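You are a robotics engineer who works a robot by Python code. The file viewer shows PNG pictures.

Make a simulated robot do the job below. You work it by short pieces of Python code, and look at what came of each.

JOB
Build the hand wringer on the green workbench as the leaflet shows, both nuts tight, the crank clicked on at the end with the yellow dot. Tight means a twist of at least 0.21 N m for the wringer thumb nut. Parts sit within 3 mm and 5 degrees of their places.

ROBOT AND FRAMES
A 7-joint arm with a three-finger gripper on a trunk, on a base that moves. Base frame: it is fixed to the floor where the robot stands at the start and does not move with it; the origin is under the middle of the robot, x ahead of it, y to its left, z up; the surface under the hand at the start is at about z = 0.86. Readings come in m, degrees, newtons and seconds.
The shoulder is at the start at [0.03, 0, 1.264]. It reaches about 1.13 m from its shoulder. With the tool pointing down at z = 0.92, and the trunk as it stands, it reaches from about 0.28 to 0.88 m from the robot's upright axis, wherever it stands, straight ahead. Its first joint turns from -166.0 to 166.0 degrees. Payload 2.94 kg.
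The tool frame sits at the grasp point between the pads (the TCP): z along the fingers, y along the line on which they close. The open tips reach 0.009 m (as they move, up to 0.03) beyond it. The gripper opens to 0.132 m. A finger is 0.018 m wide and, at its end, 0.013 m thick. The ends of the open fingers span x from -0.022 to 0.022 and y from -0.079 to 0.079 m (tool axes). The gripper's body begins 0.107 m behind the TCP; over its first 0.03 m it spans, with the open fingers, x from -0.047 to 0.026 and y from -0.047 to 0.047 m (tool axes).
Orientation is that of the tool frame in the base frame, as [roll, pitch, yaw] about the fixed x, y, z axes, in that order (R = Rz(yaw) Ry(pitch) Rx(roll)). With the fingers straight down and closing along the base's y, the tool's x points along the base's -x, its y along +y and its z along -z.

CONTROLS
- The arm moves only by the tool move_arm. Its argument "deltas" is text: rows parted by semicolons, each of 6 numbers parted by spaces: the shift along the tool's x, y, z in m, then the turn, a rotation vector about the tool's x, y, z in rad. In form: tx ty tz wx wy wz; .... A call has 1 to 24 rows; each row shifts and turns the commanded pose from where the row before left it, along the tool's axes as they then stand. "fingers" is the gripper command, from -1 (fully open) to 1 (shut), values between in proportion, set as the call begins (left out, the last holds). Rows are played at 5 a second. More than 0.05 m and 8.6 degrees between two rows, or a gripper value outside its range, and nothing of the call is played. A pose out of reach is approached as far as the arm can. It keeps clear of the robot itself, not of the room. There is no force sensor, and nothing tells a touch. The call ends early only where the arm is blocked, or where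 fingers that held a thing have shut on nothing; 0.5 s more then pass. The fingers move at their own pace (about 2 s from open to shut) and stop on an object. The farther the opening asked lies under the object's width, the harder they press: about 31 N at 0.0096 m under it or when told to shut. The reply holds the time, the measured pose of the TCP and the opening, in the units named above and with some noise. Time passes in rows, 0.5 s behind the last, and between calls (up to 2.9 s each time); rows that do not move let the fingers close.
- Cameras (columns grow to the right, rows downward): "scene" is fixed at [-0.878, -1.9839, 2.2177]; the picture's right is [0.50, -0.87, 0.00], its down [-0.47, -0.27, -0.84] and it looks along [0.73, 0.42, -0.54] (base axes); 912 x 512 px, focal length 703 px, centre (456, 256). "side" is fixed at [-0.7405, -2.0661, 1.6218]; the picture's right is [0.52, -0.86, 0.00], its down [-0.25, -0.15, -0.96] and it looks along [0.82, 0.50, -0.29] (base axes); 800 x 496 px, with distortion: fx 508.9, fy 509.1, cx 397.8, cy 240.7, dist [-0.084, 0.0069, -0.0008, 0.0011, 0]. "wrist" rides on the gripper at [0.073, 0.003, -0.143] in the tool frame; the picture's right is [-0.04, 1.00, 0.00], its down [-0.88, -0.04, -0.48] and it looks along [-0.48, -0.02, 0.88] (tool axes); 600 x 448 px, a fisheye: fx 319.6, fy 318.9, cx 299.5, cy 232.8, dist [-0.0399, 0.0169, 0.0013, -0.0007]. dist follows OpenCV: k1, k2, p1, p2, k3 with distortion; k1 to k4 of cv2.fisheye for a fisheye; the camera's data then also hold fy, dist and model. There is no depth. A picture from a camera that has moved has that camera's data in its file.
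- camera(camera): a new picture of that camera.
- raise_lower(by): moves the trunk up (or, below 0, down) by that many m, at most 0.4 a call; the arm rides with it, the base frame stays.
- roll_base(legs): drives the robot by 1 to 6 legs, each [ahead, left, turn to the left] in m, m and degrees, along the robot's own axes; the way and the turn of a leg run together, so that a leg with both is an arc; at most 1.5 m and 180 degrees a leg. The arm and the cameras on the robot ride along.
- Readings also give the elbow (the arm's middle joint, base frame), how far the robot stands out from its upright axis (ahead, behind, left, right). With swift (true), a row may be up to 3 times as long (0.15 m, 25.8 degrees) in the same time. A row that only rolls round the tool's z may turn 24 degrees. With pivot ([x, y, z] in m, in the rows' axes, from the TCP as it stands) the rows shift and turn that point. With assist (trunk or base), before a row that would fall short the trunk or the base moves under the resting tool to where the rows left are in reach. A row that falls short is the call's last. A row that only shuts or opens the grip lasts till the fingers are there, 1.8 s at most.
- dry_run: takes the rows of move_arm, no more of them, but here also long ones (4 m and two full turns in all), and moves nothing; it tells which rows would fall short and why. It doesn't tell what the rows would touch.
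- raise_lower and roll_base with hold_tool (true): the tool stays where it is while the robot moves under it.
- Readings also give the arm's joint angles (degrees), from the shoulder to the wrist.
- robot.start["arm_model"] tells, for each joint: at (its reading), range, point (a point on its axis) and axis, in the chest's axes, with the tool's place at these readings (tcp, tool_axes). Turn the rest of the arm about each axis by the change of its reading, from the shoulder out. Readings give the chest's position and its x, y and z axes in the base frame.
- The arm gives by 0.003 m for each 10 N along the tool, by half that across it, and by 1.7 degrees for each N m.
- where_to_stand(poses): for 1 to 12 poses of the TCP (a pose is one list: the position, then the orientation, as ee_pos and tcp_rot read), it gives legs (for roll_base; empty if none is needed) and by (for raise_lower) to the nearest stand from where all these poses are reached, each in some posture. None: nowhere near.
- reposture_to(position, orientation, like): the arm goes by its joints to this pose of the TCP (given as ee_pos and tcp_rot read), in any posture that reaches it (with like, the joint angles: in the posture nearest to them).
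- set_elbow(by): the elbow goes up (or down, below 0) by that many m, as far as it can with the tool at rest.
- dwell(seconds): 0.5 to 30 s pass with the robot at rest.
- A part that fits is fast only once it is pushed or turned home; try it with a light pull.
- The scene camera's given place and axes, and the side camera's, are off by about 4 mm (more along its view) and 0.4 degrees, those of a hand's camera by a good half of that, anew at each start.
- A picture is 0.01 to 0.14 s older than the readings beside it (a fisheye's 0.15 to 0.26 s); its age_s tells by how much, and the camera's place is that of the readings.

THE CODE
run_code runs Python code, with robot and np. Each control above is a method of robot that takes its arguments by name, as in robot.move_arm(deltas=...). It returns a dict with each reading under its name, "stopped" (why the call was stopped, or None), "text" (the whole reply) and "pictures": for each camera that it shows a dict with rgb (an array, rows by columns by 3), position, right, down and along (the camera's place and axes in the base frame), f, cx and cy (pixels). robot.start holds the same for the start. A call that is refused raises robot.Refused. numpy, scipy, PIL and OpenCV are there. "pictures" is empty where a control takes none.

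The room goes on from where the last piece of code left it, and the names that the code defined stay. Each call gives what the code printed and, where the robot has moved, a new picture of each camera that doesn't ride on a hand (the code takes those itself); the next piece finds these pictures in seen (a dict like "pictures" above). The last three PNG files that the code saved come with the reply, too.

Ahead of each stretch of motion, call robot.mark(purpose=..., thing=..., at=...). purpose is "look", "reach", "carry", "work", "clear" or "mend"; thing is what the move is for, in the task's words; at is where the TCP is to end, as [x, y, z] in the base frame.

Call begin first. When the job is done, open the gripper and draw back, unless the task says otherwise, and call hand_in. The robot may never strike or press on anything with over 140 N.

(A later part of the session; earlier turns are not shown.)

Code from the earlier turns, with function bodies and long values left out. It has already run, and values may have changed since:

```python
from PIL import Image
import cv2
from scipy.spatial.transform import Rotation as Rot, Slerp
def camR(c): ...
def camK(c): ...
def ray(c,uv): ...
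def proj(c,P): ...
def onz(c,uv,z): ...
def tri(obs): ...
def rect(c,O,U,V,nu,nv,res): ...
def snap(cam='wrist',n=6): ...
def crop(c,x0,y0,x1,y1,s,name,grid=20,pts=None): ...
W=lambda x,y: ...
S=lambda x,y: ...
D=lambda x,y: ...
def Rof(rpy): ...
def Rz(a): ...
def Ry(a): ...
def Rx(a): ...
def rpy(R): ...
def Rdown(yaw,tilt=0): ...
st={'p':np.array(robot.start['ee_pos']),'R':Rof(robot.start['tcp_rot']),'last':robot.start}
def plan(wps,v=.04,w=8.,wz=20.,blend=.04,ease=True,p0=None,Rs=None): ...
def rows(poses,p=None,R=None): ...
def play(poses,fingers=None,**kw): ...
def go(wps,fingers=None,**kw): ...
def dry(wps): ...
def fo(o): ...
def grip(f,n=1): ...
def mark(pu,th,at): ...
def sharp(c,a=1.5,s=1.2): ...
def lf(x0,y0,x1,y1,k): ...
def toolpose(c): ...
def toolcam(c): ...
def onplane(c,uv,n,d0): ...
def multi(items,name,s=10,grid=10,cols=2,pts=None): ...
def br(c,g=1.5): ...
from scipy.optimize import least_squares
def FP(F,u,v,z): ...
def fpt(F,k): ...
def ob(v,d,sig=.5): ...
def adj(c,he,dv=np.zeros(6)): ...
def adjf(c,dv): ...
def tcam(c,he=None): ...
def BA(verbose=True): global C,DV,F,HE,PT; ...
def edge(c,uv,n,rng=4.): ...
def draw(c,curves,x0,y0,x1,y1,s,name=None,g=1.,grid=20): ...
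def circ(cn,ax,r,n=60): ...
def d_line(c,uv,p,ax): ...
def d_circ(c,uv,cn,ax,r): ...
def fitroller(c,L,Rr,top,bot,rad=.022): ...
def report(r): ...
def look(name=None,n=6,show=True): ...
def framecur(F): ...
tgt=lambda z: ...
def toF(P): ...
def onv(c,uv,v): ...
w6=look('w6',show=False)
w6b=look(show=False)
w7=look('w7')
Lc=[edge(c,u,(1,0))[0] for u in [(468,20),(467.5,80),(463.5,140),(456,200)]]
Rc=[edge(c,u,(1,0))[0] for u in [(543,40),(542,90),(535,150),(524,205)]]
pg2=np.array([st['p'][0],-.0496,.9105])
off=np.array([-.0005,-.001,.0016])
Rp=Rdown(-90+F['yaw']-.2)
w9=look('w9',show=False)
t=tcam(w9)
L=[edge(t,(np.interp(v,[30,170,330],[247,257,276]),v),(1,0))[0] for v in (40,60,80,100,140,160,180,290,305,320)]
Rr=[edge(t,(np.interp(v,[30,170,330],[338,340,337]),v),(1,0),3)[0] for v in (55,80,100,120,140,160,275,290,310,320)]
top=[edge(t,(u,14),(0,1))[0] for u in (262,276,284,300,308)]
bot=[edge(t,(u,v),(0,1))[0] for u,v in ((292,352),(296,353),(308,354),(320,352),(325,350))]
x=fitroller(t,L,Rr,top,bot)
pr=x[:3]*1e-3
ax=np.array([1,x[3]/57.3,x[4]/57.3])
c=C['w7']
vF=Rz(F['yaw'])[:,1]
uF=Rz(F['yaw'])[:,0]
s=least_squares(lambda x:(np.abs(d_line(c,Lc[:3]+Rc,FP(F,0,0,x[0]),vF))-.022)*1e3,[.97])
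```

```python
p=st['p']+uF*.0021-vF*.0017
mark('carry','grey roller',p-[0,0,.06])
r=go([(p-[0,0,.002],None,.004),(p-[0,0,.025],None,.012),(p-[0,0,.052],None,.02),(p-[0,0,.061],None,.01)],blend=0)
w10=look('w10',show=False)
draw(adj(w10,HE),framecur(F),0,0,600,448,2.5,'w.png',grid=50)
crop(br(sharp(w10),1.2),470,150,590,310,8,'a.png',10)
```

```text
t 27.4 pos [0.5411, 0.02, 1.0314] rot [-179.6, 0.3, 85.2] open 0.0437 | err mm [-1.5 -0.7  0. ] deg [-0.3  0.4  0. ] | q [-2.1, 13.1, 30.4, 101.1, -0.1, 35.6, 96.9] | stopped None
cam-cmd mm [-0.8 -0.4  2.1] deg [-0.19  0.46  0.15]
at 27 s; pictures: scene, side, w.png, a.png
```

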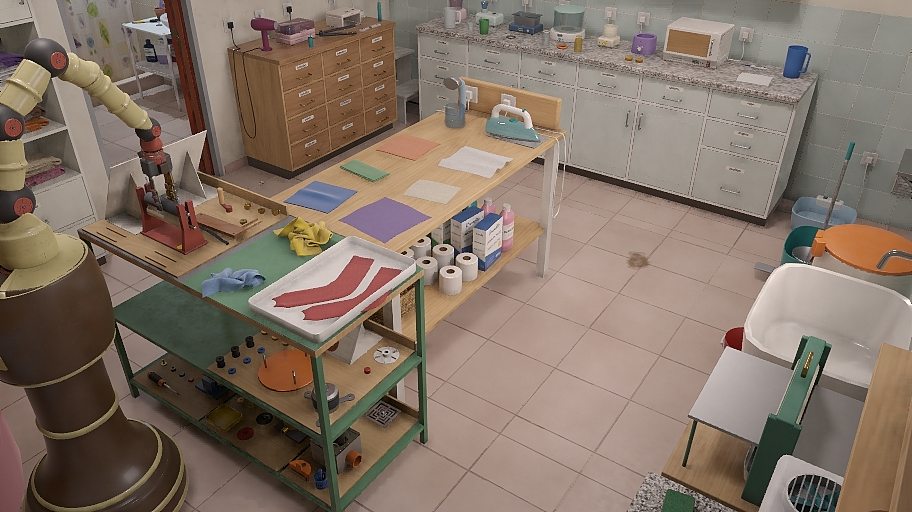

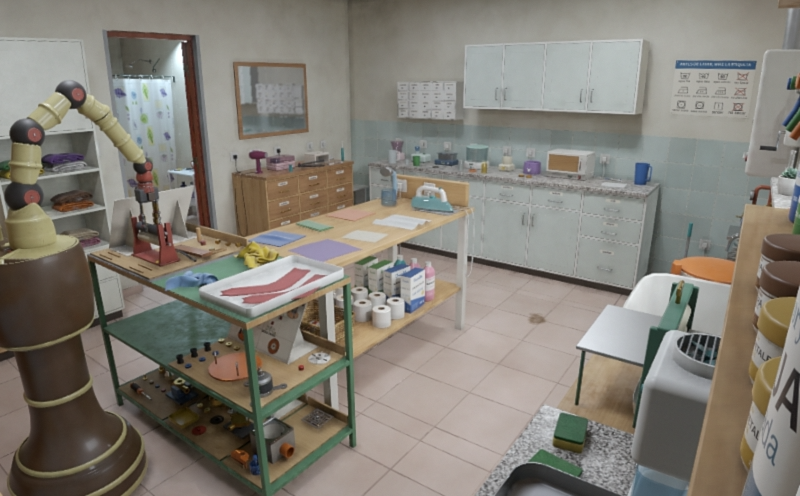

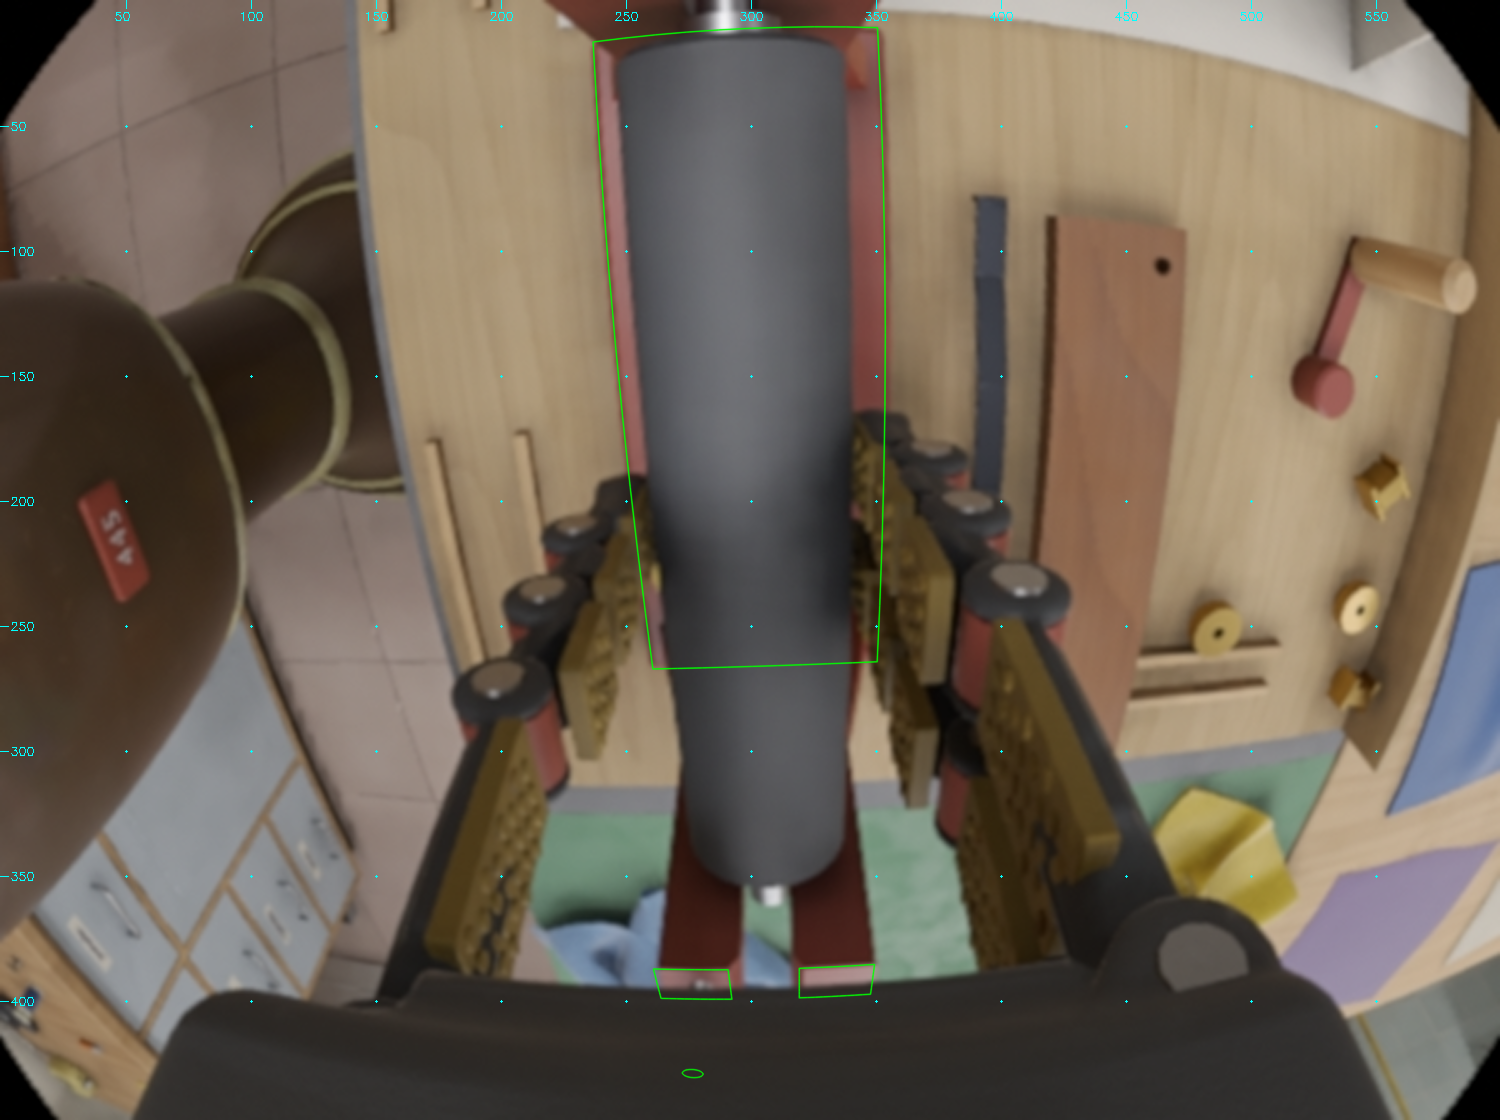

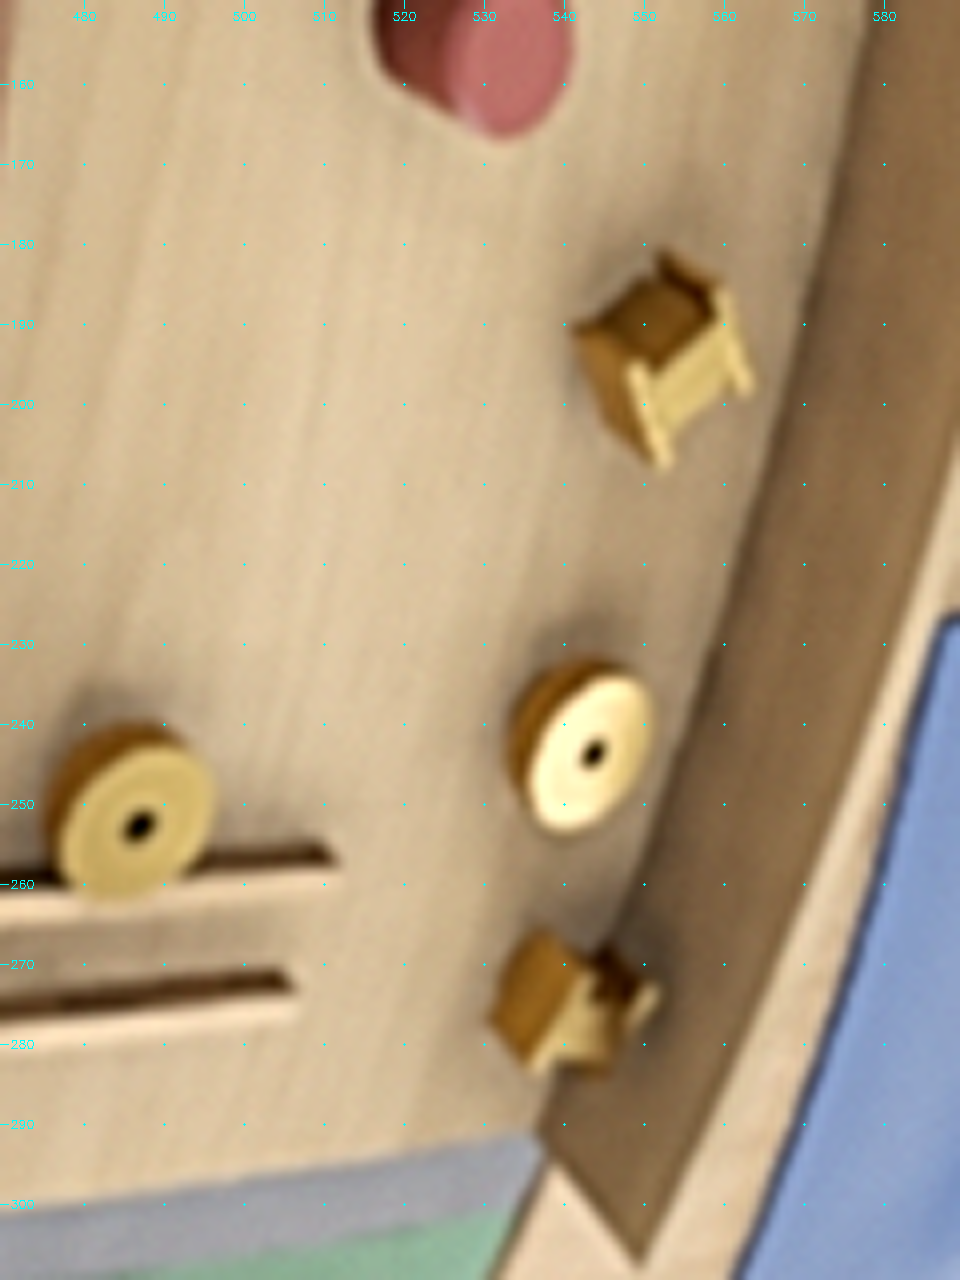

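```python
ob('w10',{'hole':W(1162,266),'barc':W(1187,230),'hub':(533,156.7),'handle':W(1459,286),'nutB':(543.6,243.7),'nutA':(486.8,252.7)})
ob('w10',{'-w,-a,zt':W(658,967),'w,-a,zt':W(876,963)},.8)
BA(True)
ims=[]
for v in ('w0','w4','w5','w6','w9','w10'):
    im=rect(sharp(C[v]),[.92,-.02,.892],[0,-1,0],[-1,0,0],720,440,.00025).copy()
    for yy in np.arange(-.04,-.2,-.02):
        for xx in np.arange(.82,.92,.02): cv2.circle(im,(int(round((-.02-yy)/.00025)),int(round((.92-xx)/.00025))),1,(0,255,255),-1)
    ims.append(im)
Image.fromarray(np.vstack([np.hstack(ims[i:i+2]) for i in (0,2,4)])).save('a.png')
c=C['w10']
print('rail foot',onz(c,(537,291),.872),onz(c,(561,225),.872),onz(c,(578,150),.872))
print('rail top end',tri([(C['w10'],(549.5,308)),(C['w4'],(518.3,252.7)),(C['w0'],(130.5,328.5))]))
```

```text
{'cx': (0.5405, 0.74), 'cy': (0.0212, 0.75), 'yaw': (-4.6457, 0.15), 'zt': (1.0586, 1.78), 'a': (0.1067, 0.36), 'b': (0.1222, 0.41), 'w': (0.0285, 0.13), 'm': (0.0091, 0.14), 's': (0.0175, 0.25), 'zs': (1.0864, 1.77), 'bl': (0.13, 0.71), 'bw': (0.0496, 0.48), 'zb': (0.8859, 2.44)}
HE [-0.9866  0.0354  1.6065  0.2848 -0.0979  0.0611] [0.7283 0.7465 1.7404 0.077  0.0824 0.1422]
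w0 [ 0.04  0.17  0.21  0.02 -0.03  0.07]
w1 [ 0.25 -0.1  -0.02  0.   -0.    0.  ]
w2 [-0.55 -0.16 -0.16 -0.    0.01 -0.  ]
w3 [ 0.  0.  0. -0.  0. -0.]
w4 [ 1.14  0.27 -1.01 -0.02  0.11  0.04]
w5 [ 1.1   0.29 -1.2   0.06  0.01 -0.02]
w6 [ 0.05 -0.27  1.64  0.01 -0.07 -0.08]
w7 [-1.24 -0.34 -0.03  0.02  0.02  0.01]
w9 [-0.18 -0.13  0.34 -0.04 -0.04 -0.03]
w10 [-0.53  0.3   0.33  0.01  0.01  0.  ]
s [ 1.25 -0.74 -0.07  0.07 -0.05 -0.13]
d [-0.75 -0.47  0.28  0.03  0.16  0.01]
barc [0.7158 0.0693 0.8871]
bc [0.42   0.3861 0.8711]
cl [0.4317 0.0932 0.8943]
cs [0.4544 0.371  0.8953]
dot [ 0.5037 -0.06    0.8863]
greyL [0.4308 0.0767 0.8962]
greyR [ 0.4099 -0.1676  0.9063]
handle [0.8203 0.0619 0.9445]
hole [0.7045 0.0542 0.8868]
hub [0.7975 0.0012 0.8913]
lb [0.5031 0.3576 0.8777]
lt [0.4899 0.2093 1.1367]
nutA [ 0.7509 -0.1196  0.8883]
nutB [ 0.8495 -0.1204  0.8881]
  resid w6 bw,-bl,zb [ 0.1241 -1.0517]
  resid w7 m,-b,zt [-1.2136 -0.2069]
  resid w7 -s,-c,zs [ 1.4923 -0.0034]
rail foot [ 0.8859 -0.223   0.872 ] [ 0.895  -0.1056  0.872 ] [0.9012 0.0046 0.872 ]
rail top end (array([ 0.8817, -0.2199,  0.9168]), [array([ 0.3, -0. ]), array([-0.2, -0.3]), array([-0.2,  0. ])])
at 27 s; pictures: a.png
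```

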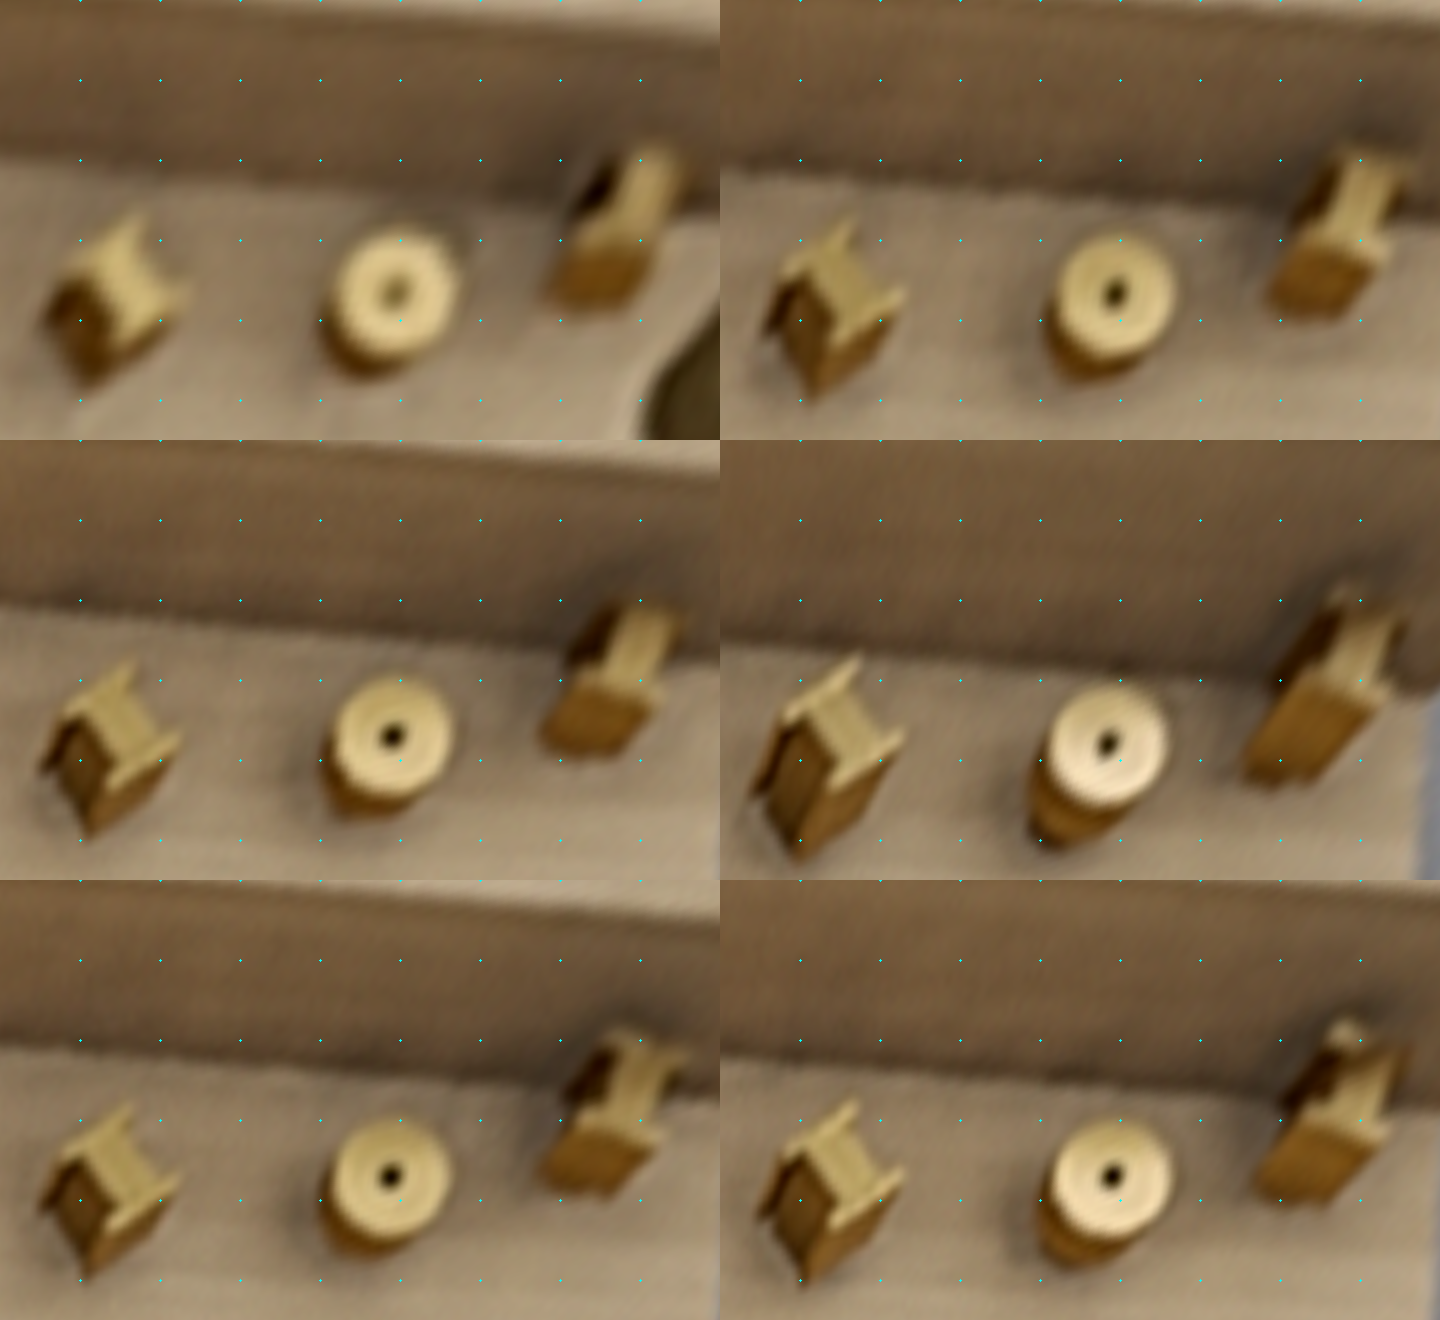

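```python
dry([([.852,-.052,.98],Rdown(-53)),([.852,-.052,.905],None)])
dry([([.874,-.182,.98],Rdown(-14)),([.874,-.182,.905],None)])
AM=robot.start['arm_model']
def fk(q):
    T=np.eye(4)
    for i in range(7):
        a=np.array(AM['axis'][i]);a=a/np.linalg.norm(a);p_=np.array(AM['point'][i]);R=Rot.from_rotvec(a*np.radians(q[i]-AM['at'][i])).as_matrix()
        M=np.eye(4);M[:3,:3]=R;M[:3,3]=p_-R@p_;T=T@M
    return T[:3,:3]@AM['tcp']+T[:3,3],T[:3,:3]@np.array(AM['tool_axes']).T
def ik(p,R,q0=None,dz=0):
    q0=np.array(st['last']['joint angles'] if q0 is None else q0,float);ch=np.array(st['last']['chest position'])+[0,0,dz];CA=np.array(st['last']['chest axes']).T
    lo,hi=np.array(AM['range']).T
    def res(q):
        a,b=fk(q);return np.r_[(ch+CA@a-p)*1e3,Rot.from_matrix((CA@b)@R.T).as_rotvec()*300,(q-q0)*.002]
    s=least_squares(res,np.clip(q0,lo+.1,hi-.1),bounds=(lo,hi));return np.round(s.x,0),round(np.linalg.norm(s.fun[:6]),1)
for dz in (0,-.08,-.14):
    print(dz,ik([.852,-.052,.905],Rdown(-53),dz=dz),ik([.874,-.182,.905],Rdown(-14),dz=dz),ik([.53,-.09,1.15],Rdown(-5),dz=dz))
```

```text
every row is in reach
every row is in reach
0 (array([ 4., 73.,  5., 41., -0., 61., 49.]), 0.0) (array([ 12.,  96., -11.,  16.,  -0.,  78.,   2.]), 0.5) (array([ 10.,   6.,  24., 101.,  -0.,  49.,  -5.]), 0.0)
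-0.08 (array([ 4., 66.,  5., 43., -0., 65., 49.]), 0.0) (array([12., 83., -5., 24., -0., 78.,  2.]), 0.0) (array([10.,  2., 20., 99., -0., 58., -5.]), 0.0)
-0.14 (array([ 4., 62.,  5., 43., -0., 70., 49.]), 0.0) (array([12., 80., -7., 23., -0., 83.,  2.]), 0.0) (array([10.,  1., 17., 96., -0., 66., -5.]), 0.0)
at 27 s; pictures: scene, side
```

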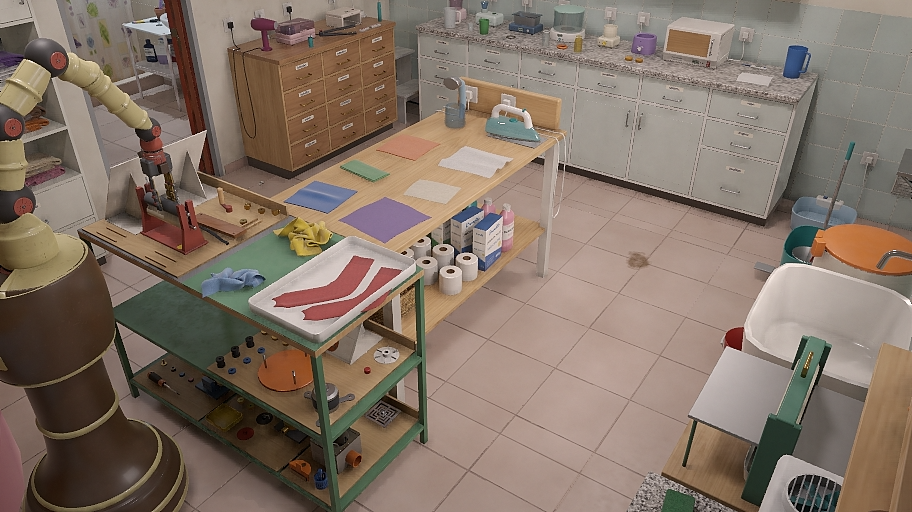

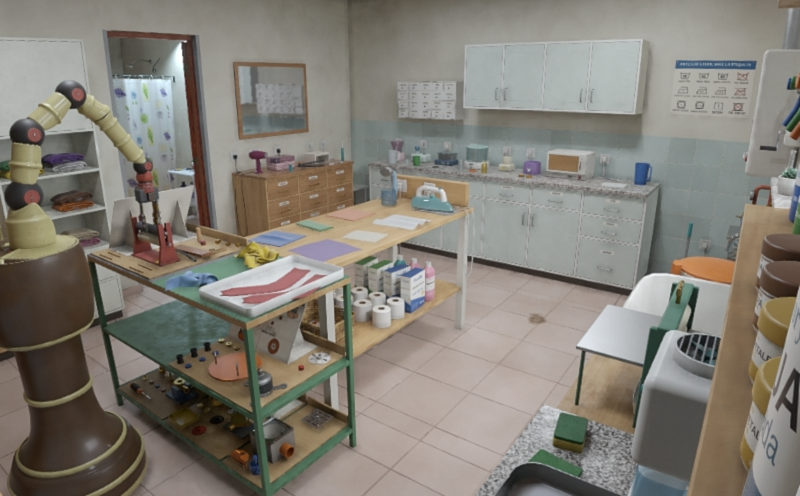

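```python
p=st['p'].copy()
mark('clear','grey roller',p+[0,0,.05])
r=play([(st['p'],st['R'])]+plan([(p+[0,0,.05],None)],v=.03),fo(.058))
b1=np.array([.852,-.052,.889])
mark('reach','brass block',b1+[0,0,.02])
r=go([([.66,.005,1.075],Rdown(-80)),([.835,-.047,.99],Rdown(-53)),(b1+[0,0,.075],None)],fingers=fo(.036),blend=.05)
w11=look('w11')
crop(br(sharp(w11),1.1),230,110,390,250,8,'a.png',10)
```

```text
t 28.9 pos [0.5423, 0.0191, 1.0817] rot [179.9, -0.1, 85.2] open 0.0582 | err mm [-0.3 -1.6  0.3] deg [ 0.1 -0.1  0. ] | q [-1.9, 9.4, 27.9, 101.8, 0.2, 40.7, 96.4] | stopped None
t 32.0 pos [0.8521, -0.0534, 0.9628] rot [180.0, -0.4, 127.2] open 0.036 | err mm [ 0.1 -1.4 -1.2] deg [0.3 0.2 0.2] | q [3.9, 64.3, 9.5, 42.6, 0.4, 63.4, 48.9] | stopped None
cam-cmd mm [-0.9 -0.7 -1.3] deg [0.27 0.29 0.15]
at 32 s; pictures: scene, side, w.png, a.png
```

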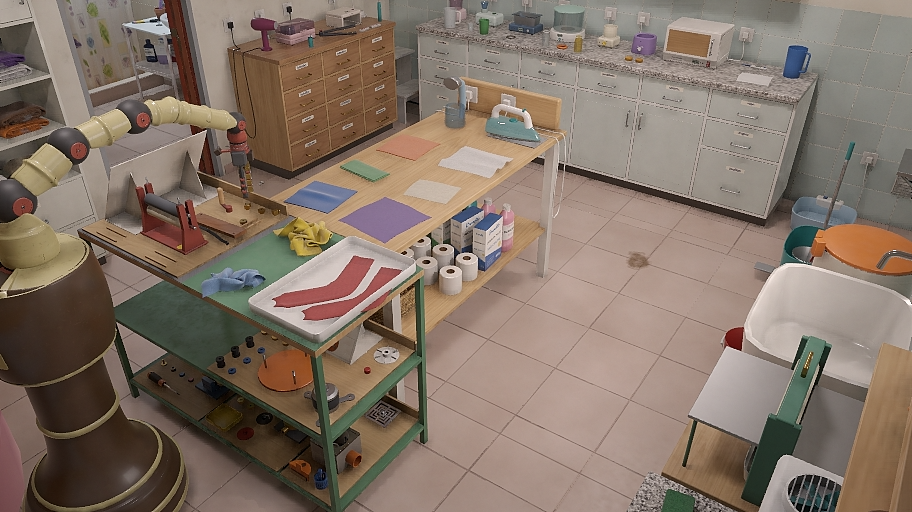

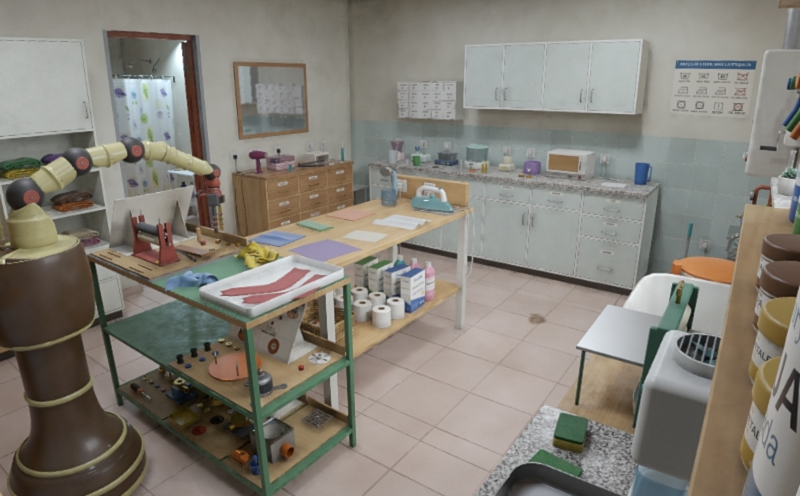

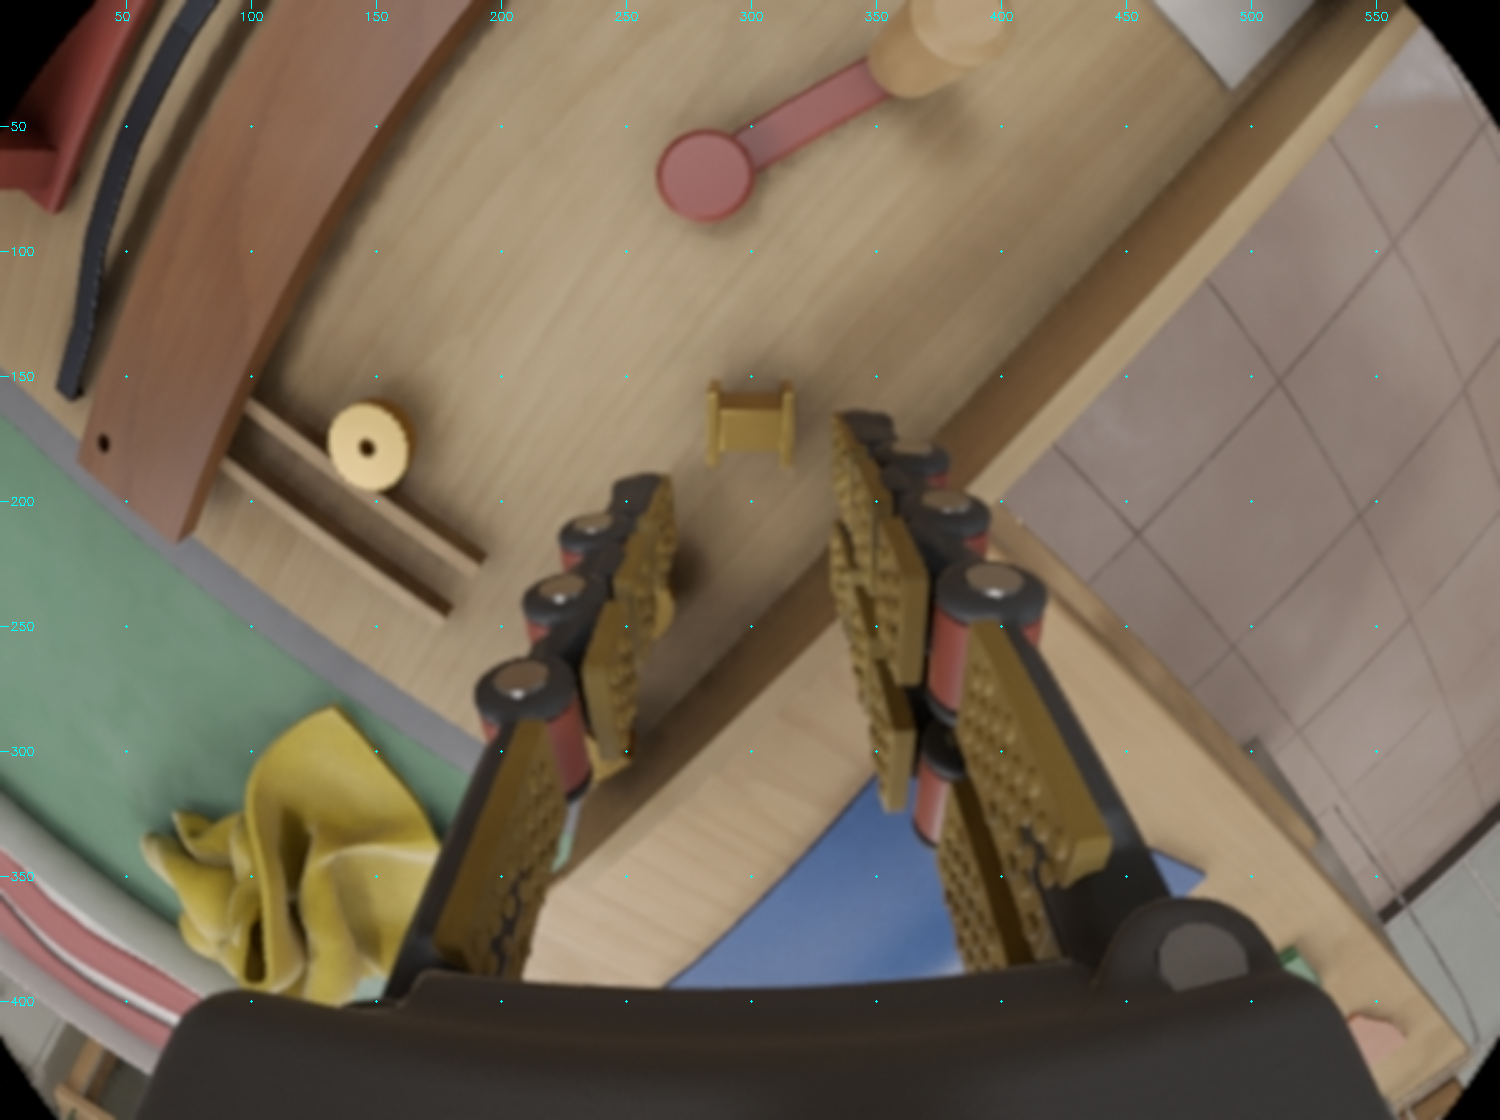

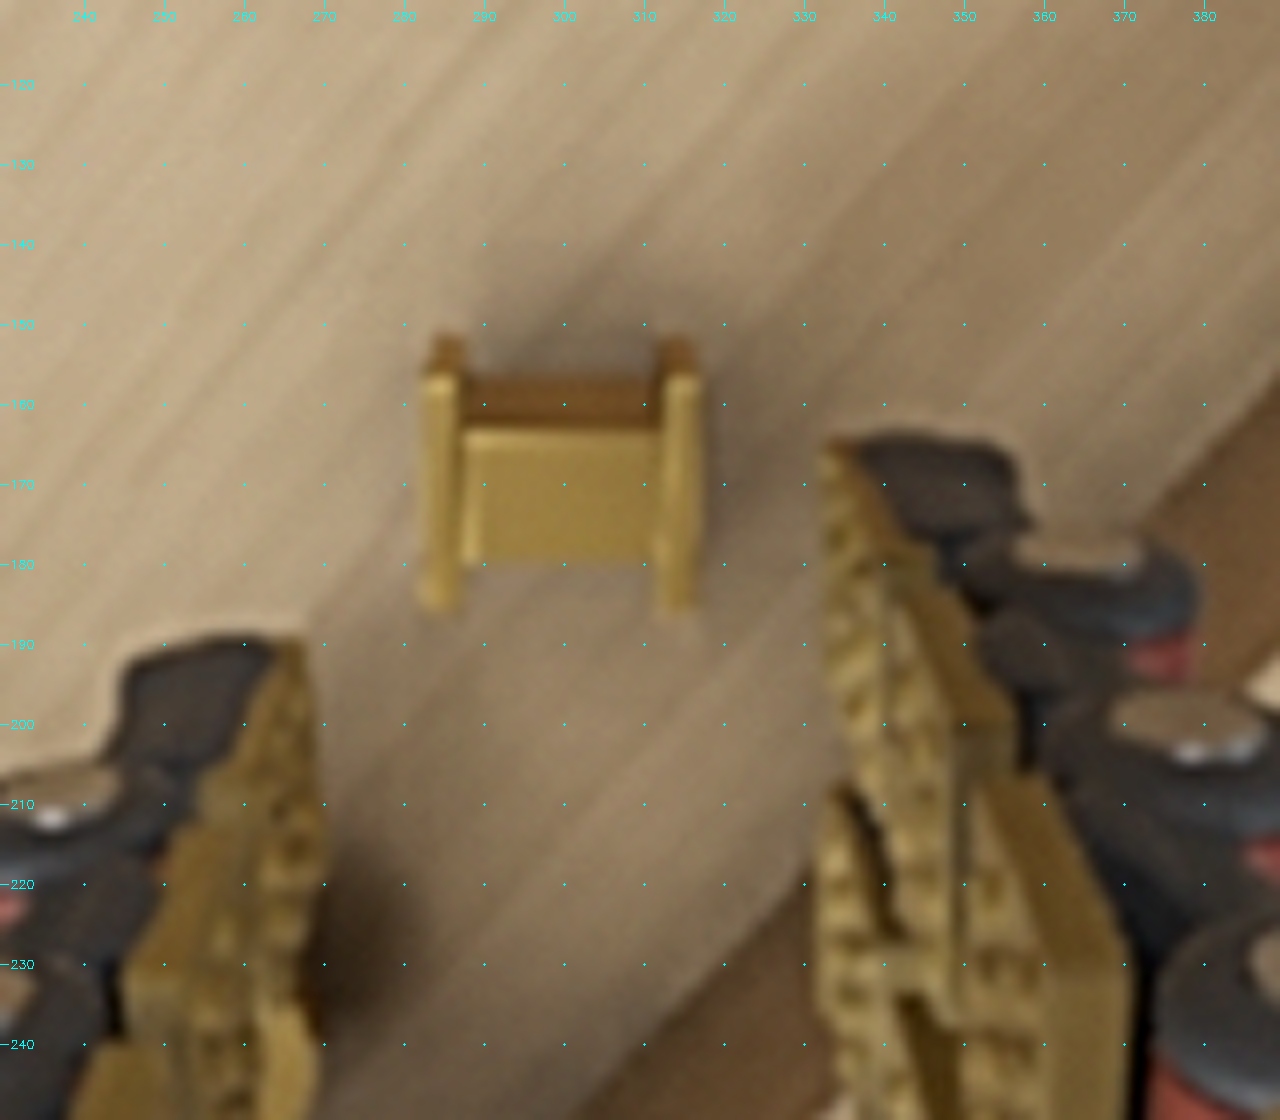

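```python
ob('w11',{'hub':W(705,174),'nutA':W(367,447),'b1a':(282.5,156.3),'b1b':(282,186),'b1c':(316.5,186),'b1d':(317,156.3)})
ob('w11',{'handle':W(962,16),'bw,-bl,zb':W(49,207)},1.)
ob('w10',{'b1a':(547.7,195.3),'b1b':(551.7,209),'b1c':(564,198.3),'b1d':(559.7,184.7)},.7)
BA(False);print(DV['w11'])
Bq=np.array([PT[k] for k in ('b1a','b1b','b1c','b1d')]);print(Bq,Bq.mean(0),PT['nutA'],PT['hub'],PT['nutB'],PT['handle'])
c=C['w11'];zb1=Bq[:,2].mean()
Q=onz(c,[(282.5,156.3),(282,186),(316.5,186),(317,156.3),(300,163),(300,180),(287,157),(312.5,157)],zb1);print((Q-c['tp'])@c['tR'])
t=tcam(w11)
for u,x_ in [((267.5,189.3),.009),((270.3,215.5),-.009),((332,164.7),.022),((333,208),-.004),((331.5,233),-.022)]: print(x_,onplane(t,u,[1,0,0],x_),onplane(t,u,[0,0,1],.028))
print('knuckle',onplane(t,(379,184),[1,0,0],.022),onplane(t,(395.5,206),[1,0,0],.022),onplane(t,(418,236),[1,0,0],.022),onplane(t,(356,168),[1,0,0],.022))
print('rail top inner',onz(c,W(980,470),.917),onz(c,W(835,622),.917),onz(c,W(570,875),.917),onz(c,W(1380,20),.917))
print('rail foot',onz(c,W(950,410),.869),onz(c,W(820,560),.869),onz(c,W(640,735),.869))
print('hole2',tri([(c,W(103,442)),(C['w0'],(117,242))]))
```

```text
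{'cx': (0.5406, 0.68), 'cy': (0.0214, 0.65), 'yaw': (-4.5943, 0.12), 'zt': (1.0587, 1.71), 'a': (0.1068, 0.31), 'b': (0.1223, 0.36), 'w': (0.0285, 0.12), 'm': (0.0091, 0.14), 's': (0.0176, 0.25), 'zs': (1.0865, 1.71), 'bl': (0.1299, 0.57), 'bw': (0.0497, 0.41), 'zb': (0.885, 2.06)}
HE [-0.7548  0.025   1.4294  0.2829 -0.1075  0.0069] [0.6709 0.6667 1.6968 0.0706 0.0773 0.105 ]
  resid w6 bw,-bl,zb [-0.0028 -1.7136]
  resid w7 m,-b,zt [-1.2024 -0.2179]
  resid w7 -s,-c,zs [ 1.4841 -0.0067]
  resid w11 bw,-bl,zb [-0.7694  1.0392]
[-0.2891 -0.0385  0.1796  0.0007  0.0149  0.0222]
[[ 0.8319 -0.0474  0.8926]
 [ 0.8434 -0.0654  0.8941]
 [ 0.863  -0.0514  0.8948]
 [ 0.8511 -0.034   0.8928]] [ 0.8474 -0.0496  0.8936] [ 0.7516 -0.1198  0.888 ] [0.7977 0.0018 0.8914] [ 0.8502 -0.1202  0.8879] [0.8219 0.0621 0.9432]
[[ 0.0154 -0.0117  0.0695]
 [-0.0062 -0.0134  0.0693]
 [-0.0073  0.0108  0.0693]
 [ 0.0144  0.0117  0.0694]
 [ 0.01   -0.0001  0.0694]
 [-0.0023 -0.0006  0.0693]
 [ 0.0147 -0.0087  0.0695]
 [ 0.014   0.0086  0.0694]]
0.009 [ 0.009  -0.0179  0.0231] [ 0.0072 -0.0186  0.028 ]
-0.009 [-0.009  -0.0182  0.0271] [-0.0094 -0.0183  0.028 ]
0.022 [0.022  0.0176 0.0221] [0.0203 0.0181 0.028 ]
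-0.004 [-0.004   0.0182  0.0233] [-0.0061  0.0186  0.028 ]
-0.022 [-0.022   0.0176  0.0267] [-0.0227  0.0177  0.028 ]
knuckle [ 0.022   0.036  -0.0096] [ 0.022   0.0369 -0.0341] [ 0.022   0.0381 -0.0577] [0.022  0.0294 0.0152]
rail top inner [ 0.8976 -0.0179  0.917 ] [ 0.8941 -0.0755  0.917 ] [ 0.8829 -0.2155  0.917 ] [0.9112 0.1718 0.917 ]
rail foot [ 0.8986 -0.0142  0.869 ] [ 0.8964 -0.0797  0.869 ] [ 0.8854 -0.1783  0.869 ]
hole2 (array([ 0.6525, -0.1714,  0.8985]), [array([-0.,  0.]), array([ 0., -0.])])
at 32 s; pictures: none, as the robot has not moved
```

```python
def cmdfor(c,P,R=None):
    # commanded pose that brings the real TCP to P (and real orientation to R), using the offset seen in view c
    return np.array(P)-(c['tp']-c['cp']),(None if R is None else c['cR']@c['tR'].T@R)
pb=Q[:4].mean(0)+c['tR'][:,0]*.0005+[0,0,.017]
pg,Rg=cmdfor(c,pb,Rdown(-55.6))
mark('reach','brass block',pg)
r=go([(pg+[0,0,.025],Rg,.02),(pg,Rg,.015)],blend=.01)
r=grip(fo(.013))
w12=look('w12',show=False)
crop(br(sharp(w12),1.2),230,130,390,270,8,'a.png',10)
```

```text
t 34.2 pos [0.8478, -0.0476, 0.9124] rot [179.8, 0.5, 124.5] open 0.036 | err mm [-0.5  0.8  0.7] deg [-0.  -0.1  0.3] | q [3.4, 66.1, 11.6, 43.1, -0.3, 58.4, 52.3] | stopped None
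t 35.1 pos [0.8477, -0.0486, 0.9117] rot [179.9, 0.5, 124.5] open 0.0242 | err mm [-0.6 -0.2  0. ] deg [-0.1 -0.1  0.3] | q [3.4, 66.1, 11.5, 43.0, -0.3, 58.5, 52.3] | stopped None
cam-cmd mm [-2.5  0.3  1.1] deg [-0.15 -0.    0.28]
at 35 s; pictures: scene, side, a.png
```

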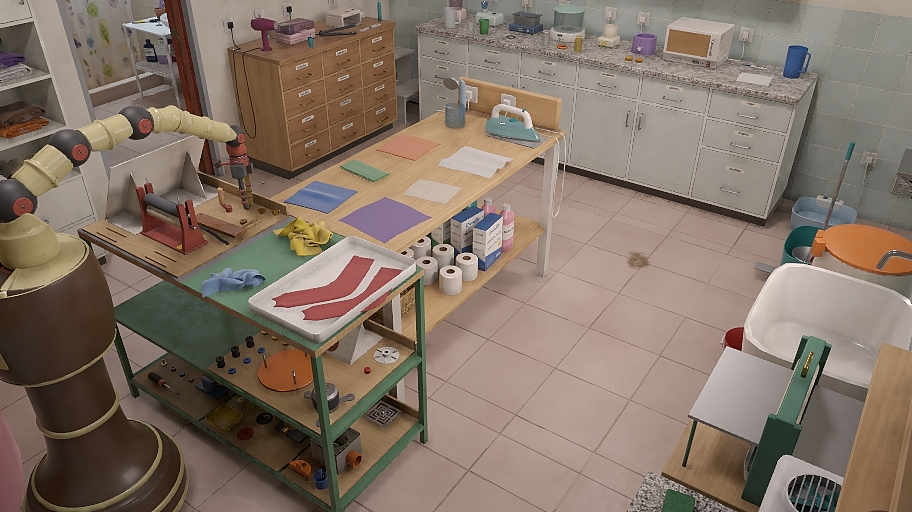

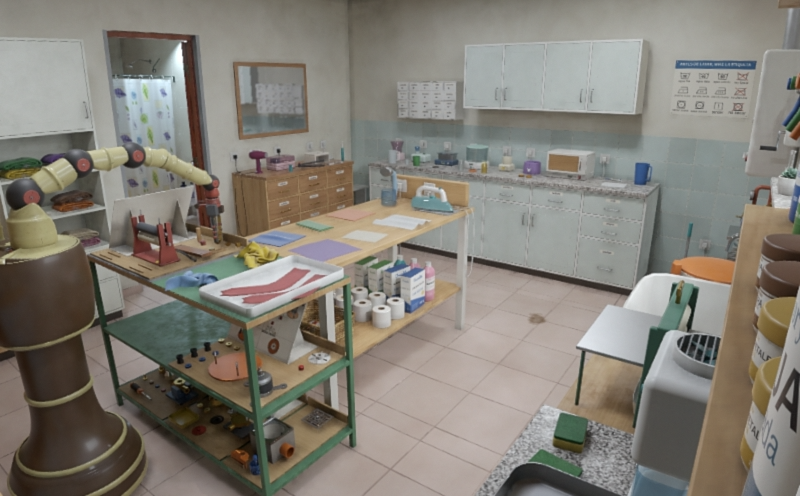

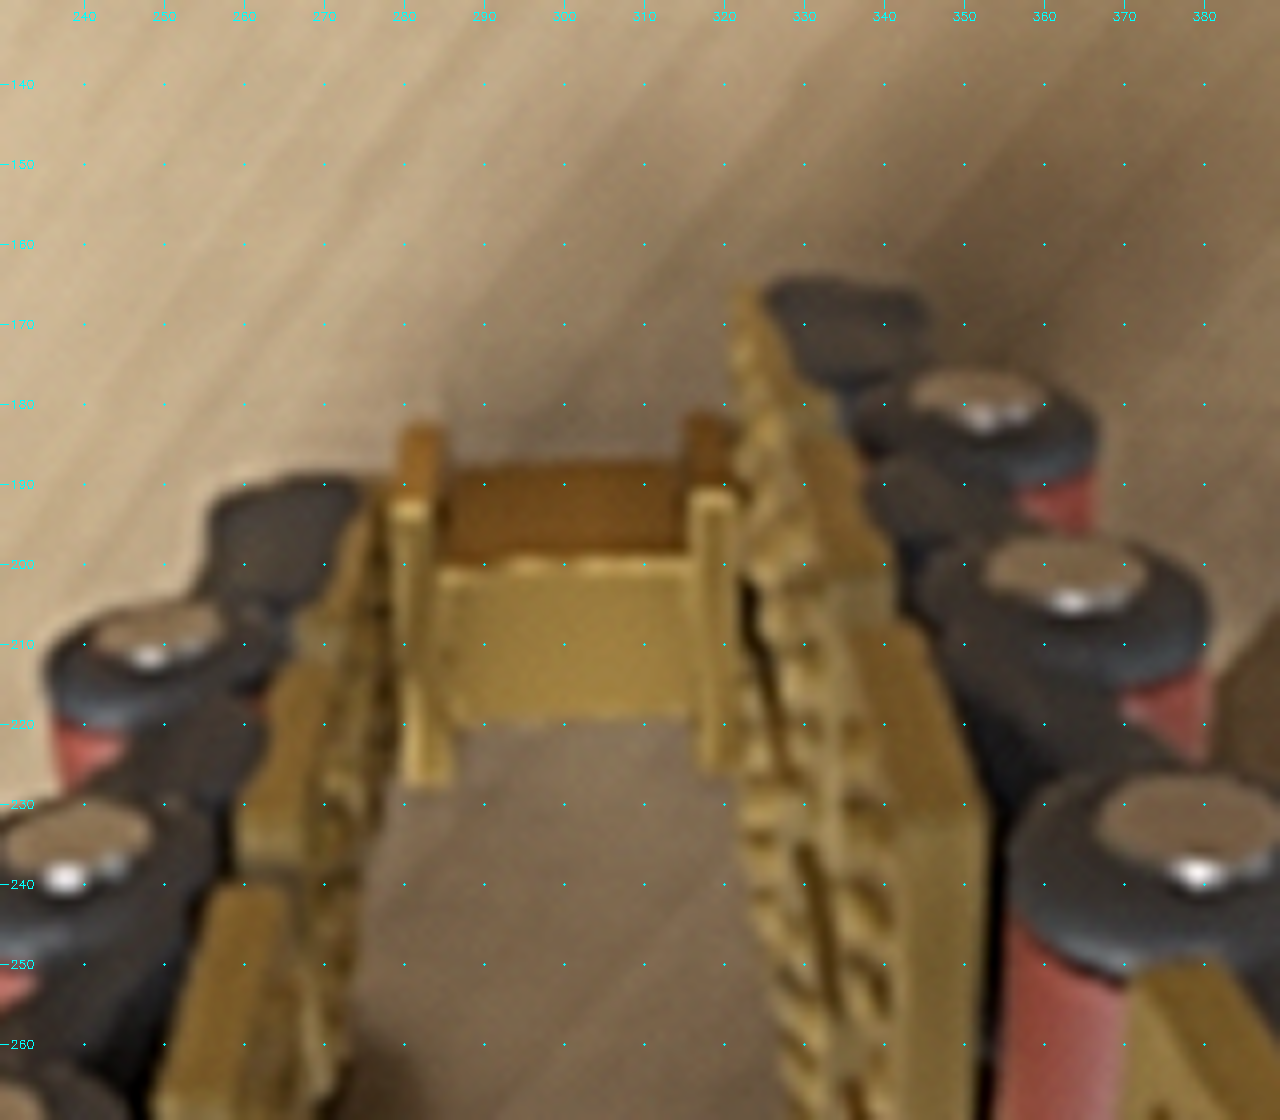

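```python
t=tcam(w12)
cor=[(278.3,192),(280,228.3),(321.7,226.3),(321.7,190.5)]
for z in (.015,.018,.021): print(z,onplane(t,cor,[0,0,1],z)[:,:2].ravel())
crop(br(sharp(w12),1.2),60,130,400,400,4,'b.png',20)
cF=(F['a']+F['b'])/2;vF=Rz(F['yaw'])[:,1];uF=Rz(F['yaw'])[:,0]
off=np.array([-.0005,-.0005,.0012])
Rb=Rdown(F['yaw']-.15)
mark('carry','brass block',FP(F,0,cF,1.063))
r=go([(st['p']+[-.005,0,.08],None,.03),([.64,.09,1.14],Rb),(FP(F,0,cF,1.145)-off,Rb,.035),(FP(F,0,cF,1.109)-off,Rb,.02)],blend=.035)
w13=look('w13',show=False)
draw(adj(w13,HE),framecur(F),0,0,600,448,2.5,'w.png',grid=50)
draw(adj(sharp(w13),HE),framecur(F),240,130,360,260,10,'a.png',1.2,10);
```

```text
0.015 [ 0.0102 -0.0113 -0.0114 -0.012  -0.0111  0.0111  0.0101  0.0114]
0.018 [ 0.009  -0.0116 -0.013  -0.0122 -0.0127  0.0113  0.0089  0.0116]
0.021 [ 0.0079 -0.0119 -0.0145 -0.0125 -0.0142  0.0115  0.0078  0.0118]
t 39.0 pos [0.5485, 0.1346, 1.1105] rot [180.0, -0.3, 175.2] open 0.0242 | err mm [-1.8 -1.4  2.7] deg [ 0.   0.3 -0.1] | q [-14.3, 10.7, 25.3, 98.3, 0.3, 45.7, 18.9] | stopped None
cam-cmd mm [-3.6 -0.6  2.2] deg [ 0.03  0.26 -0.14]
at 39 s; pictures: scene, side, b.png, w.png, a.png
```

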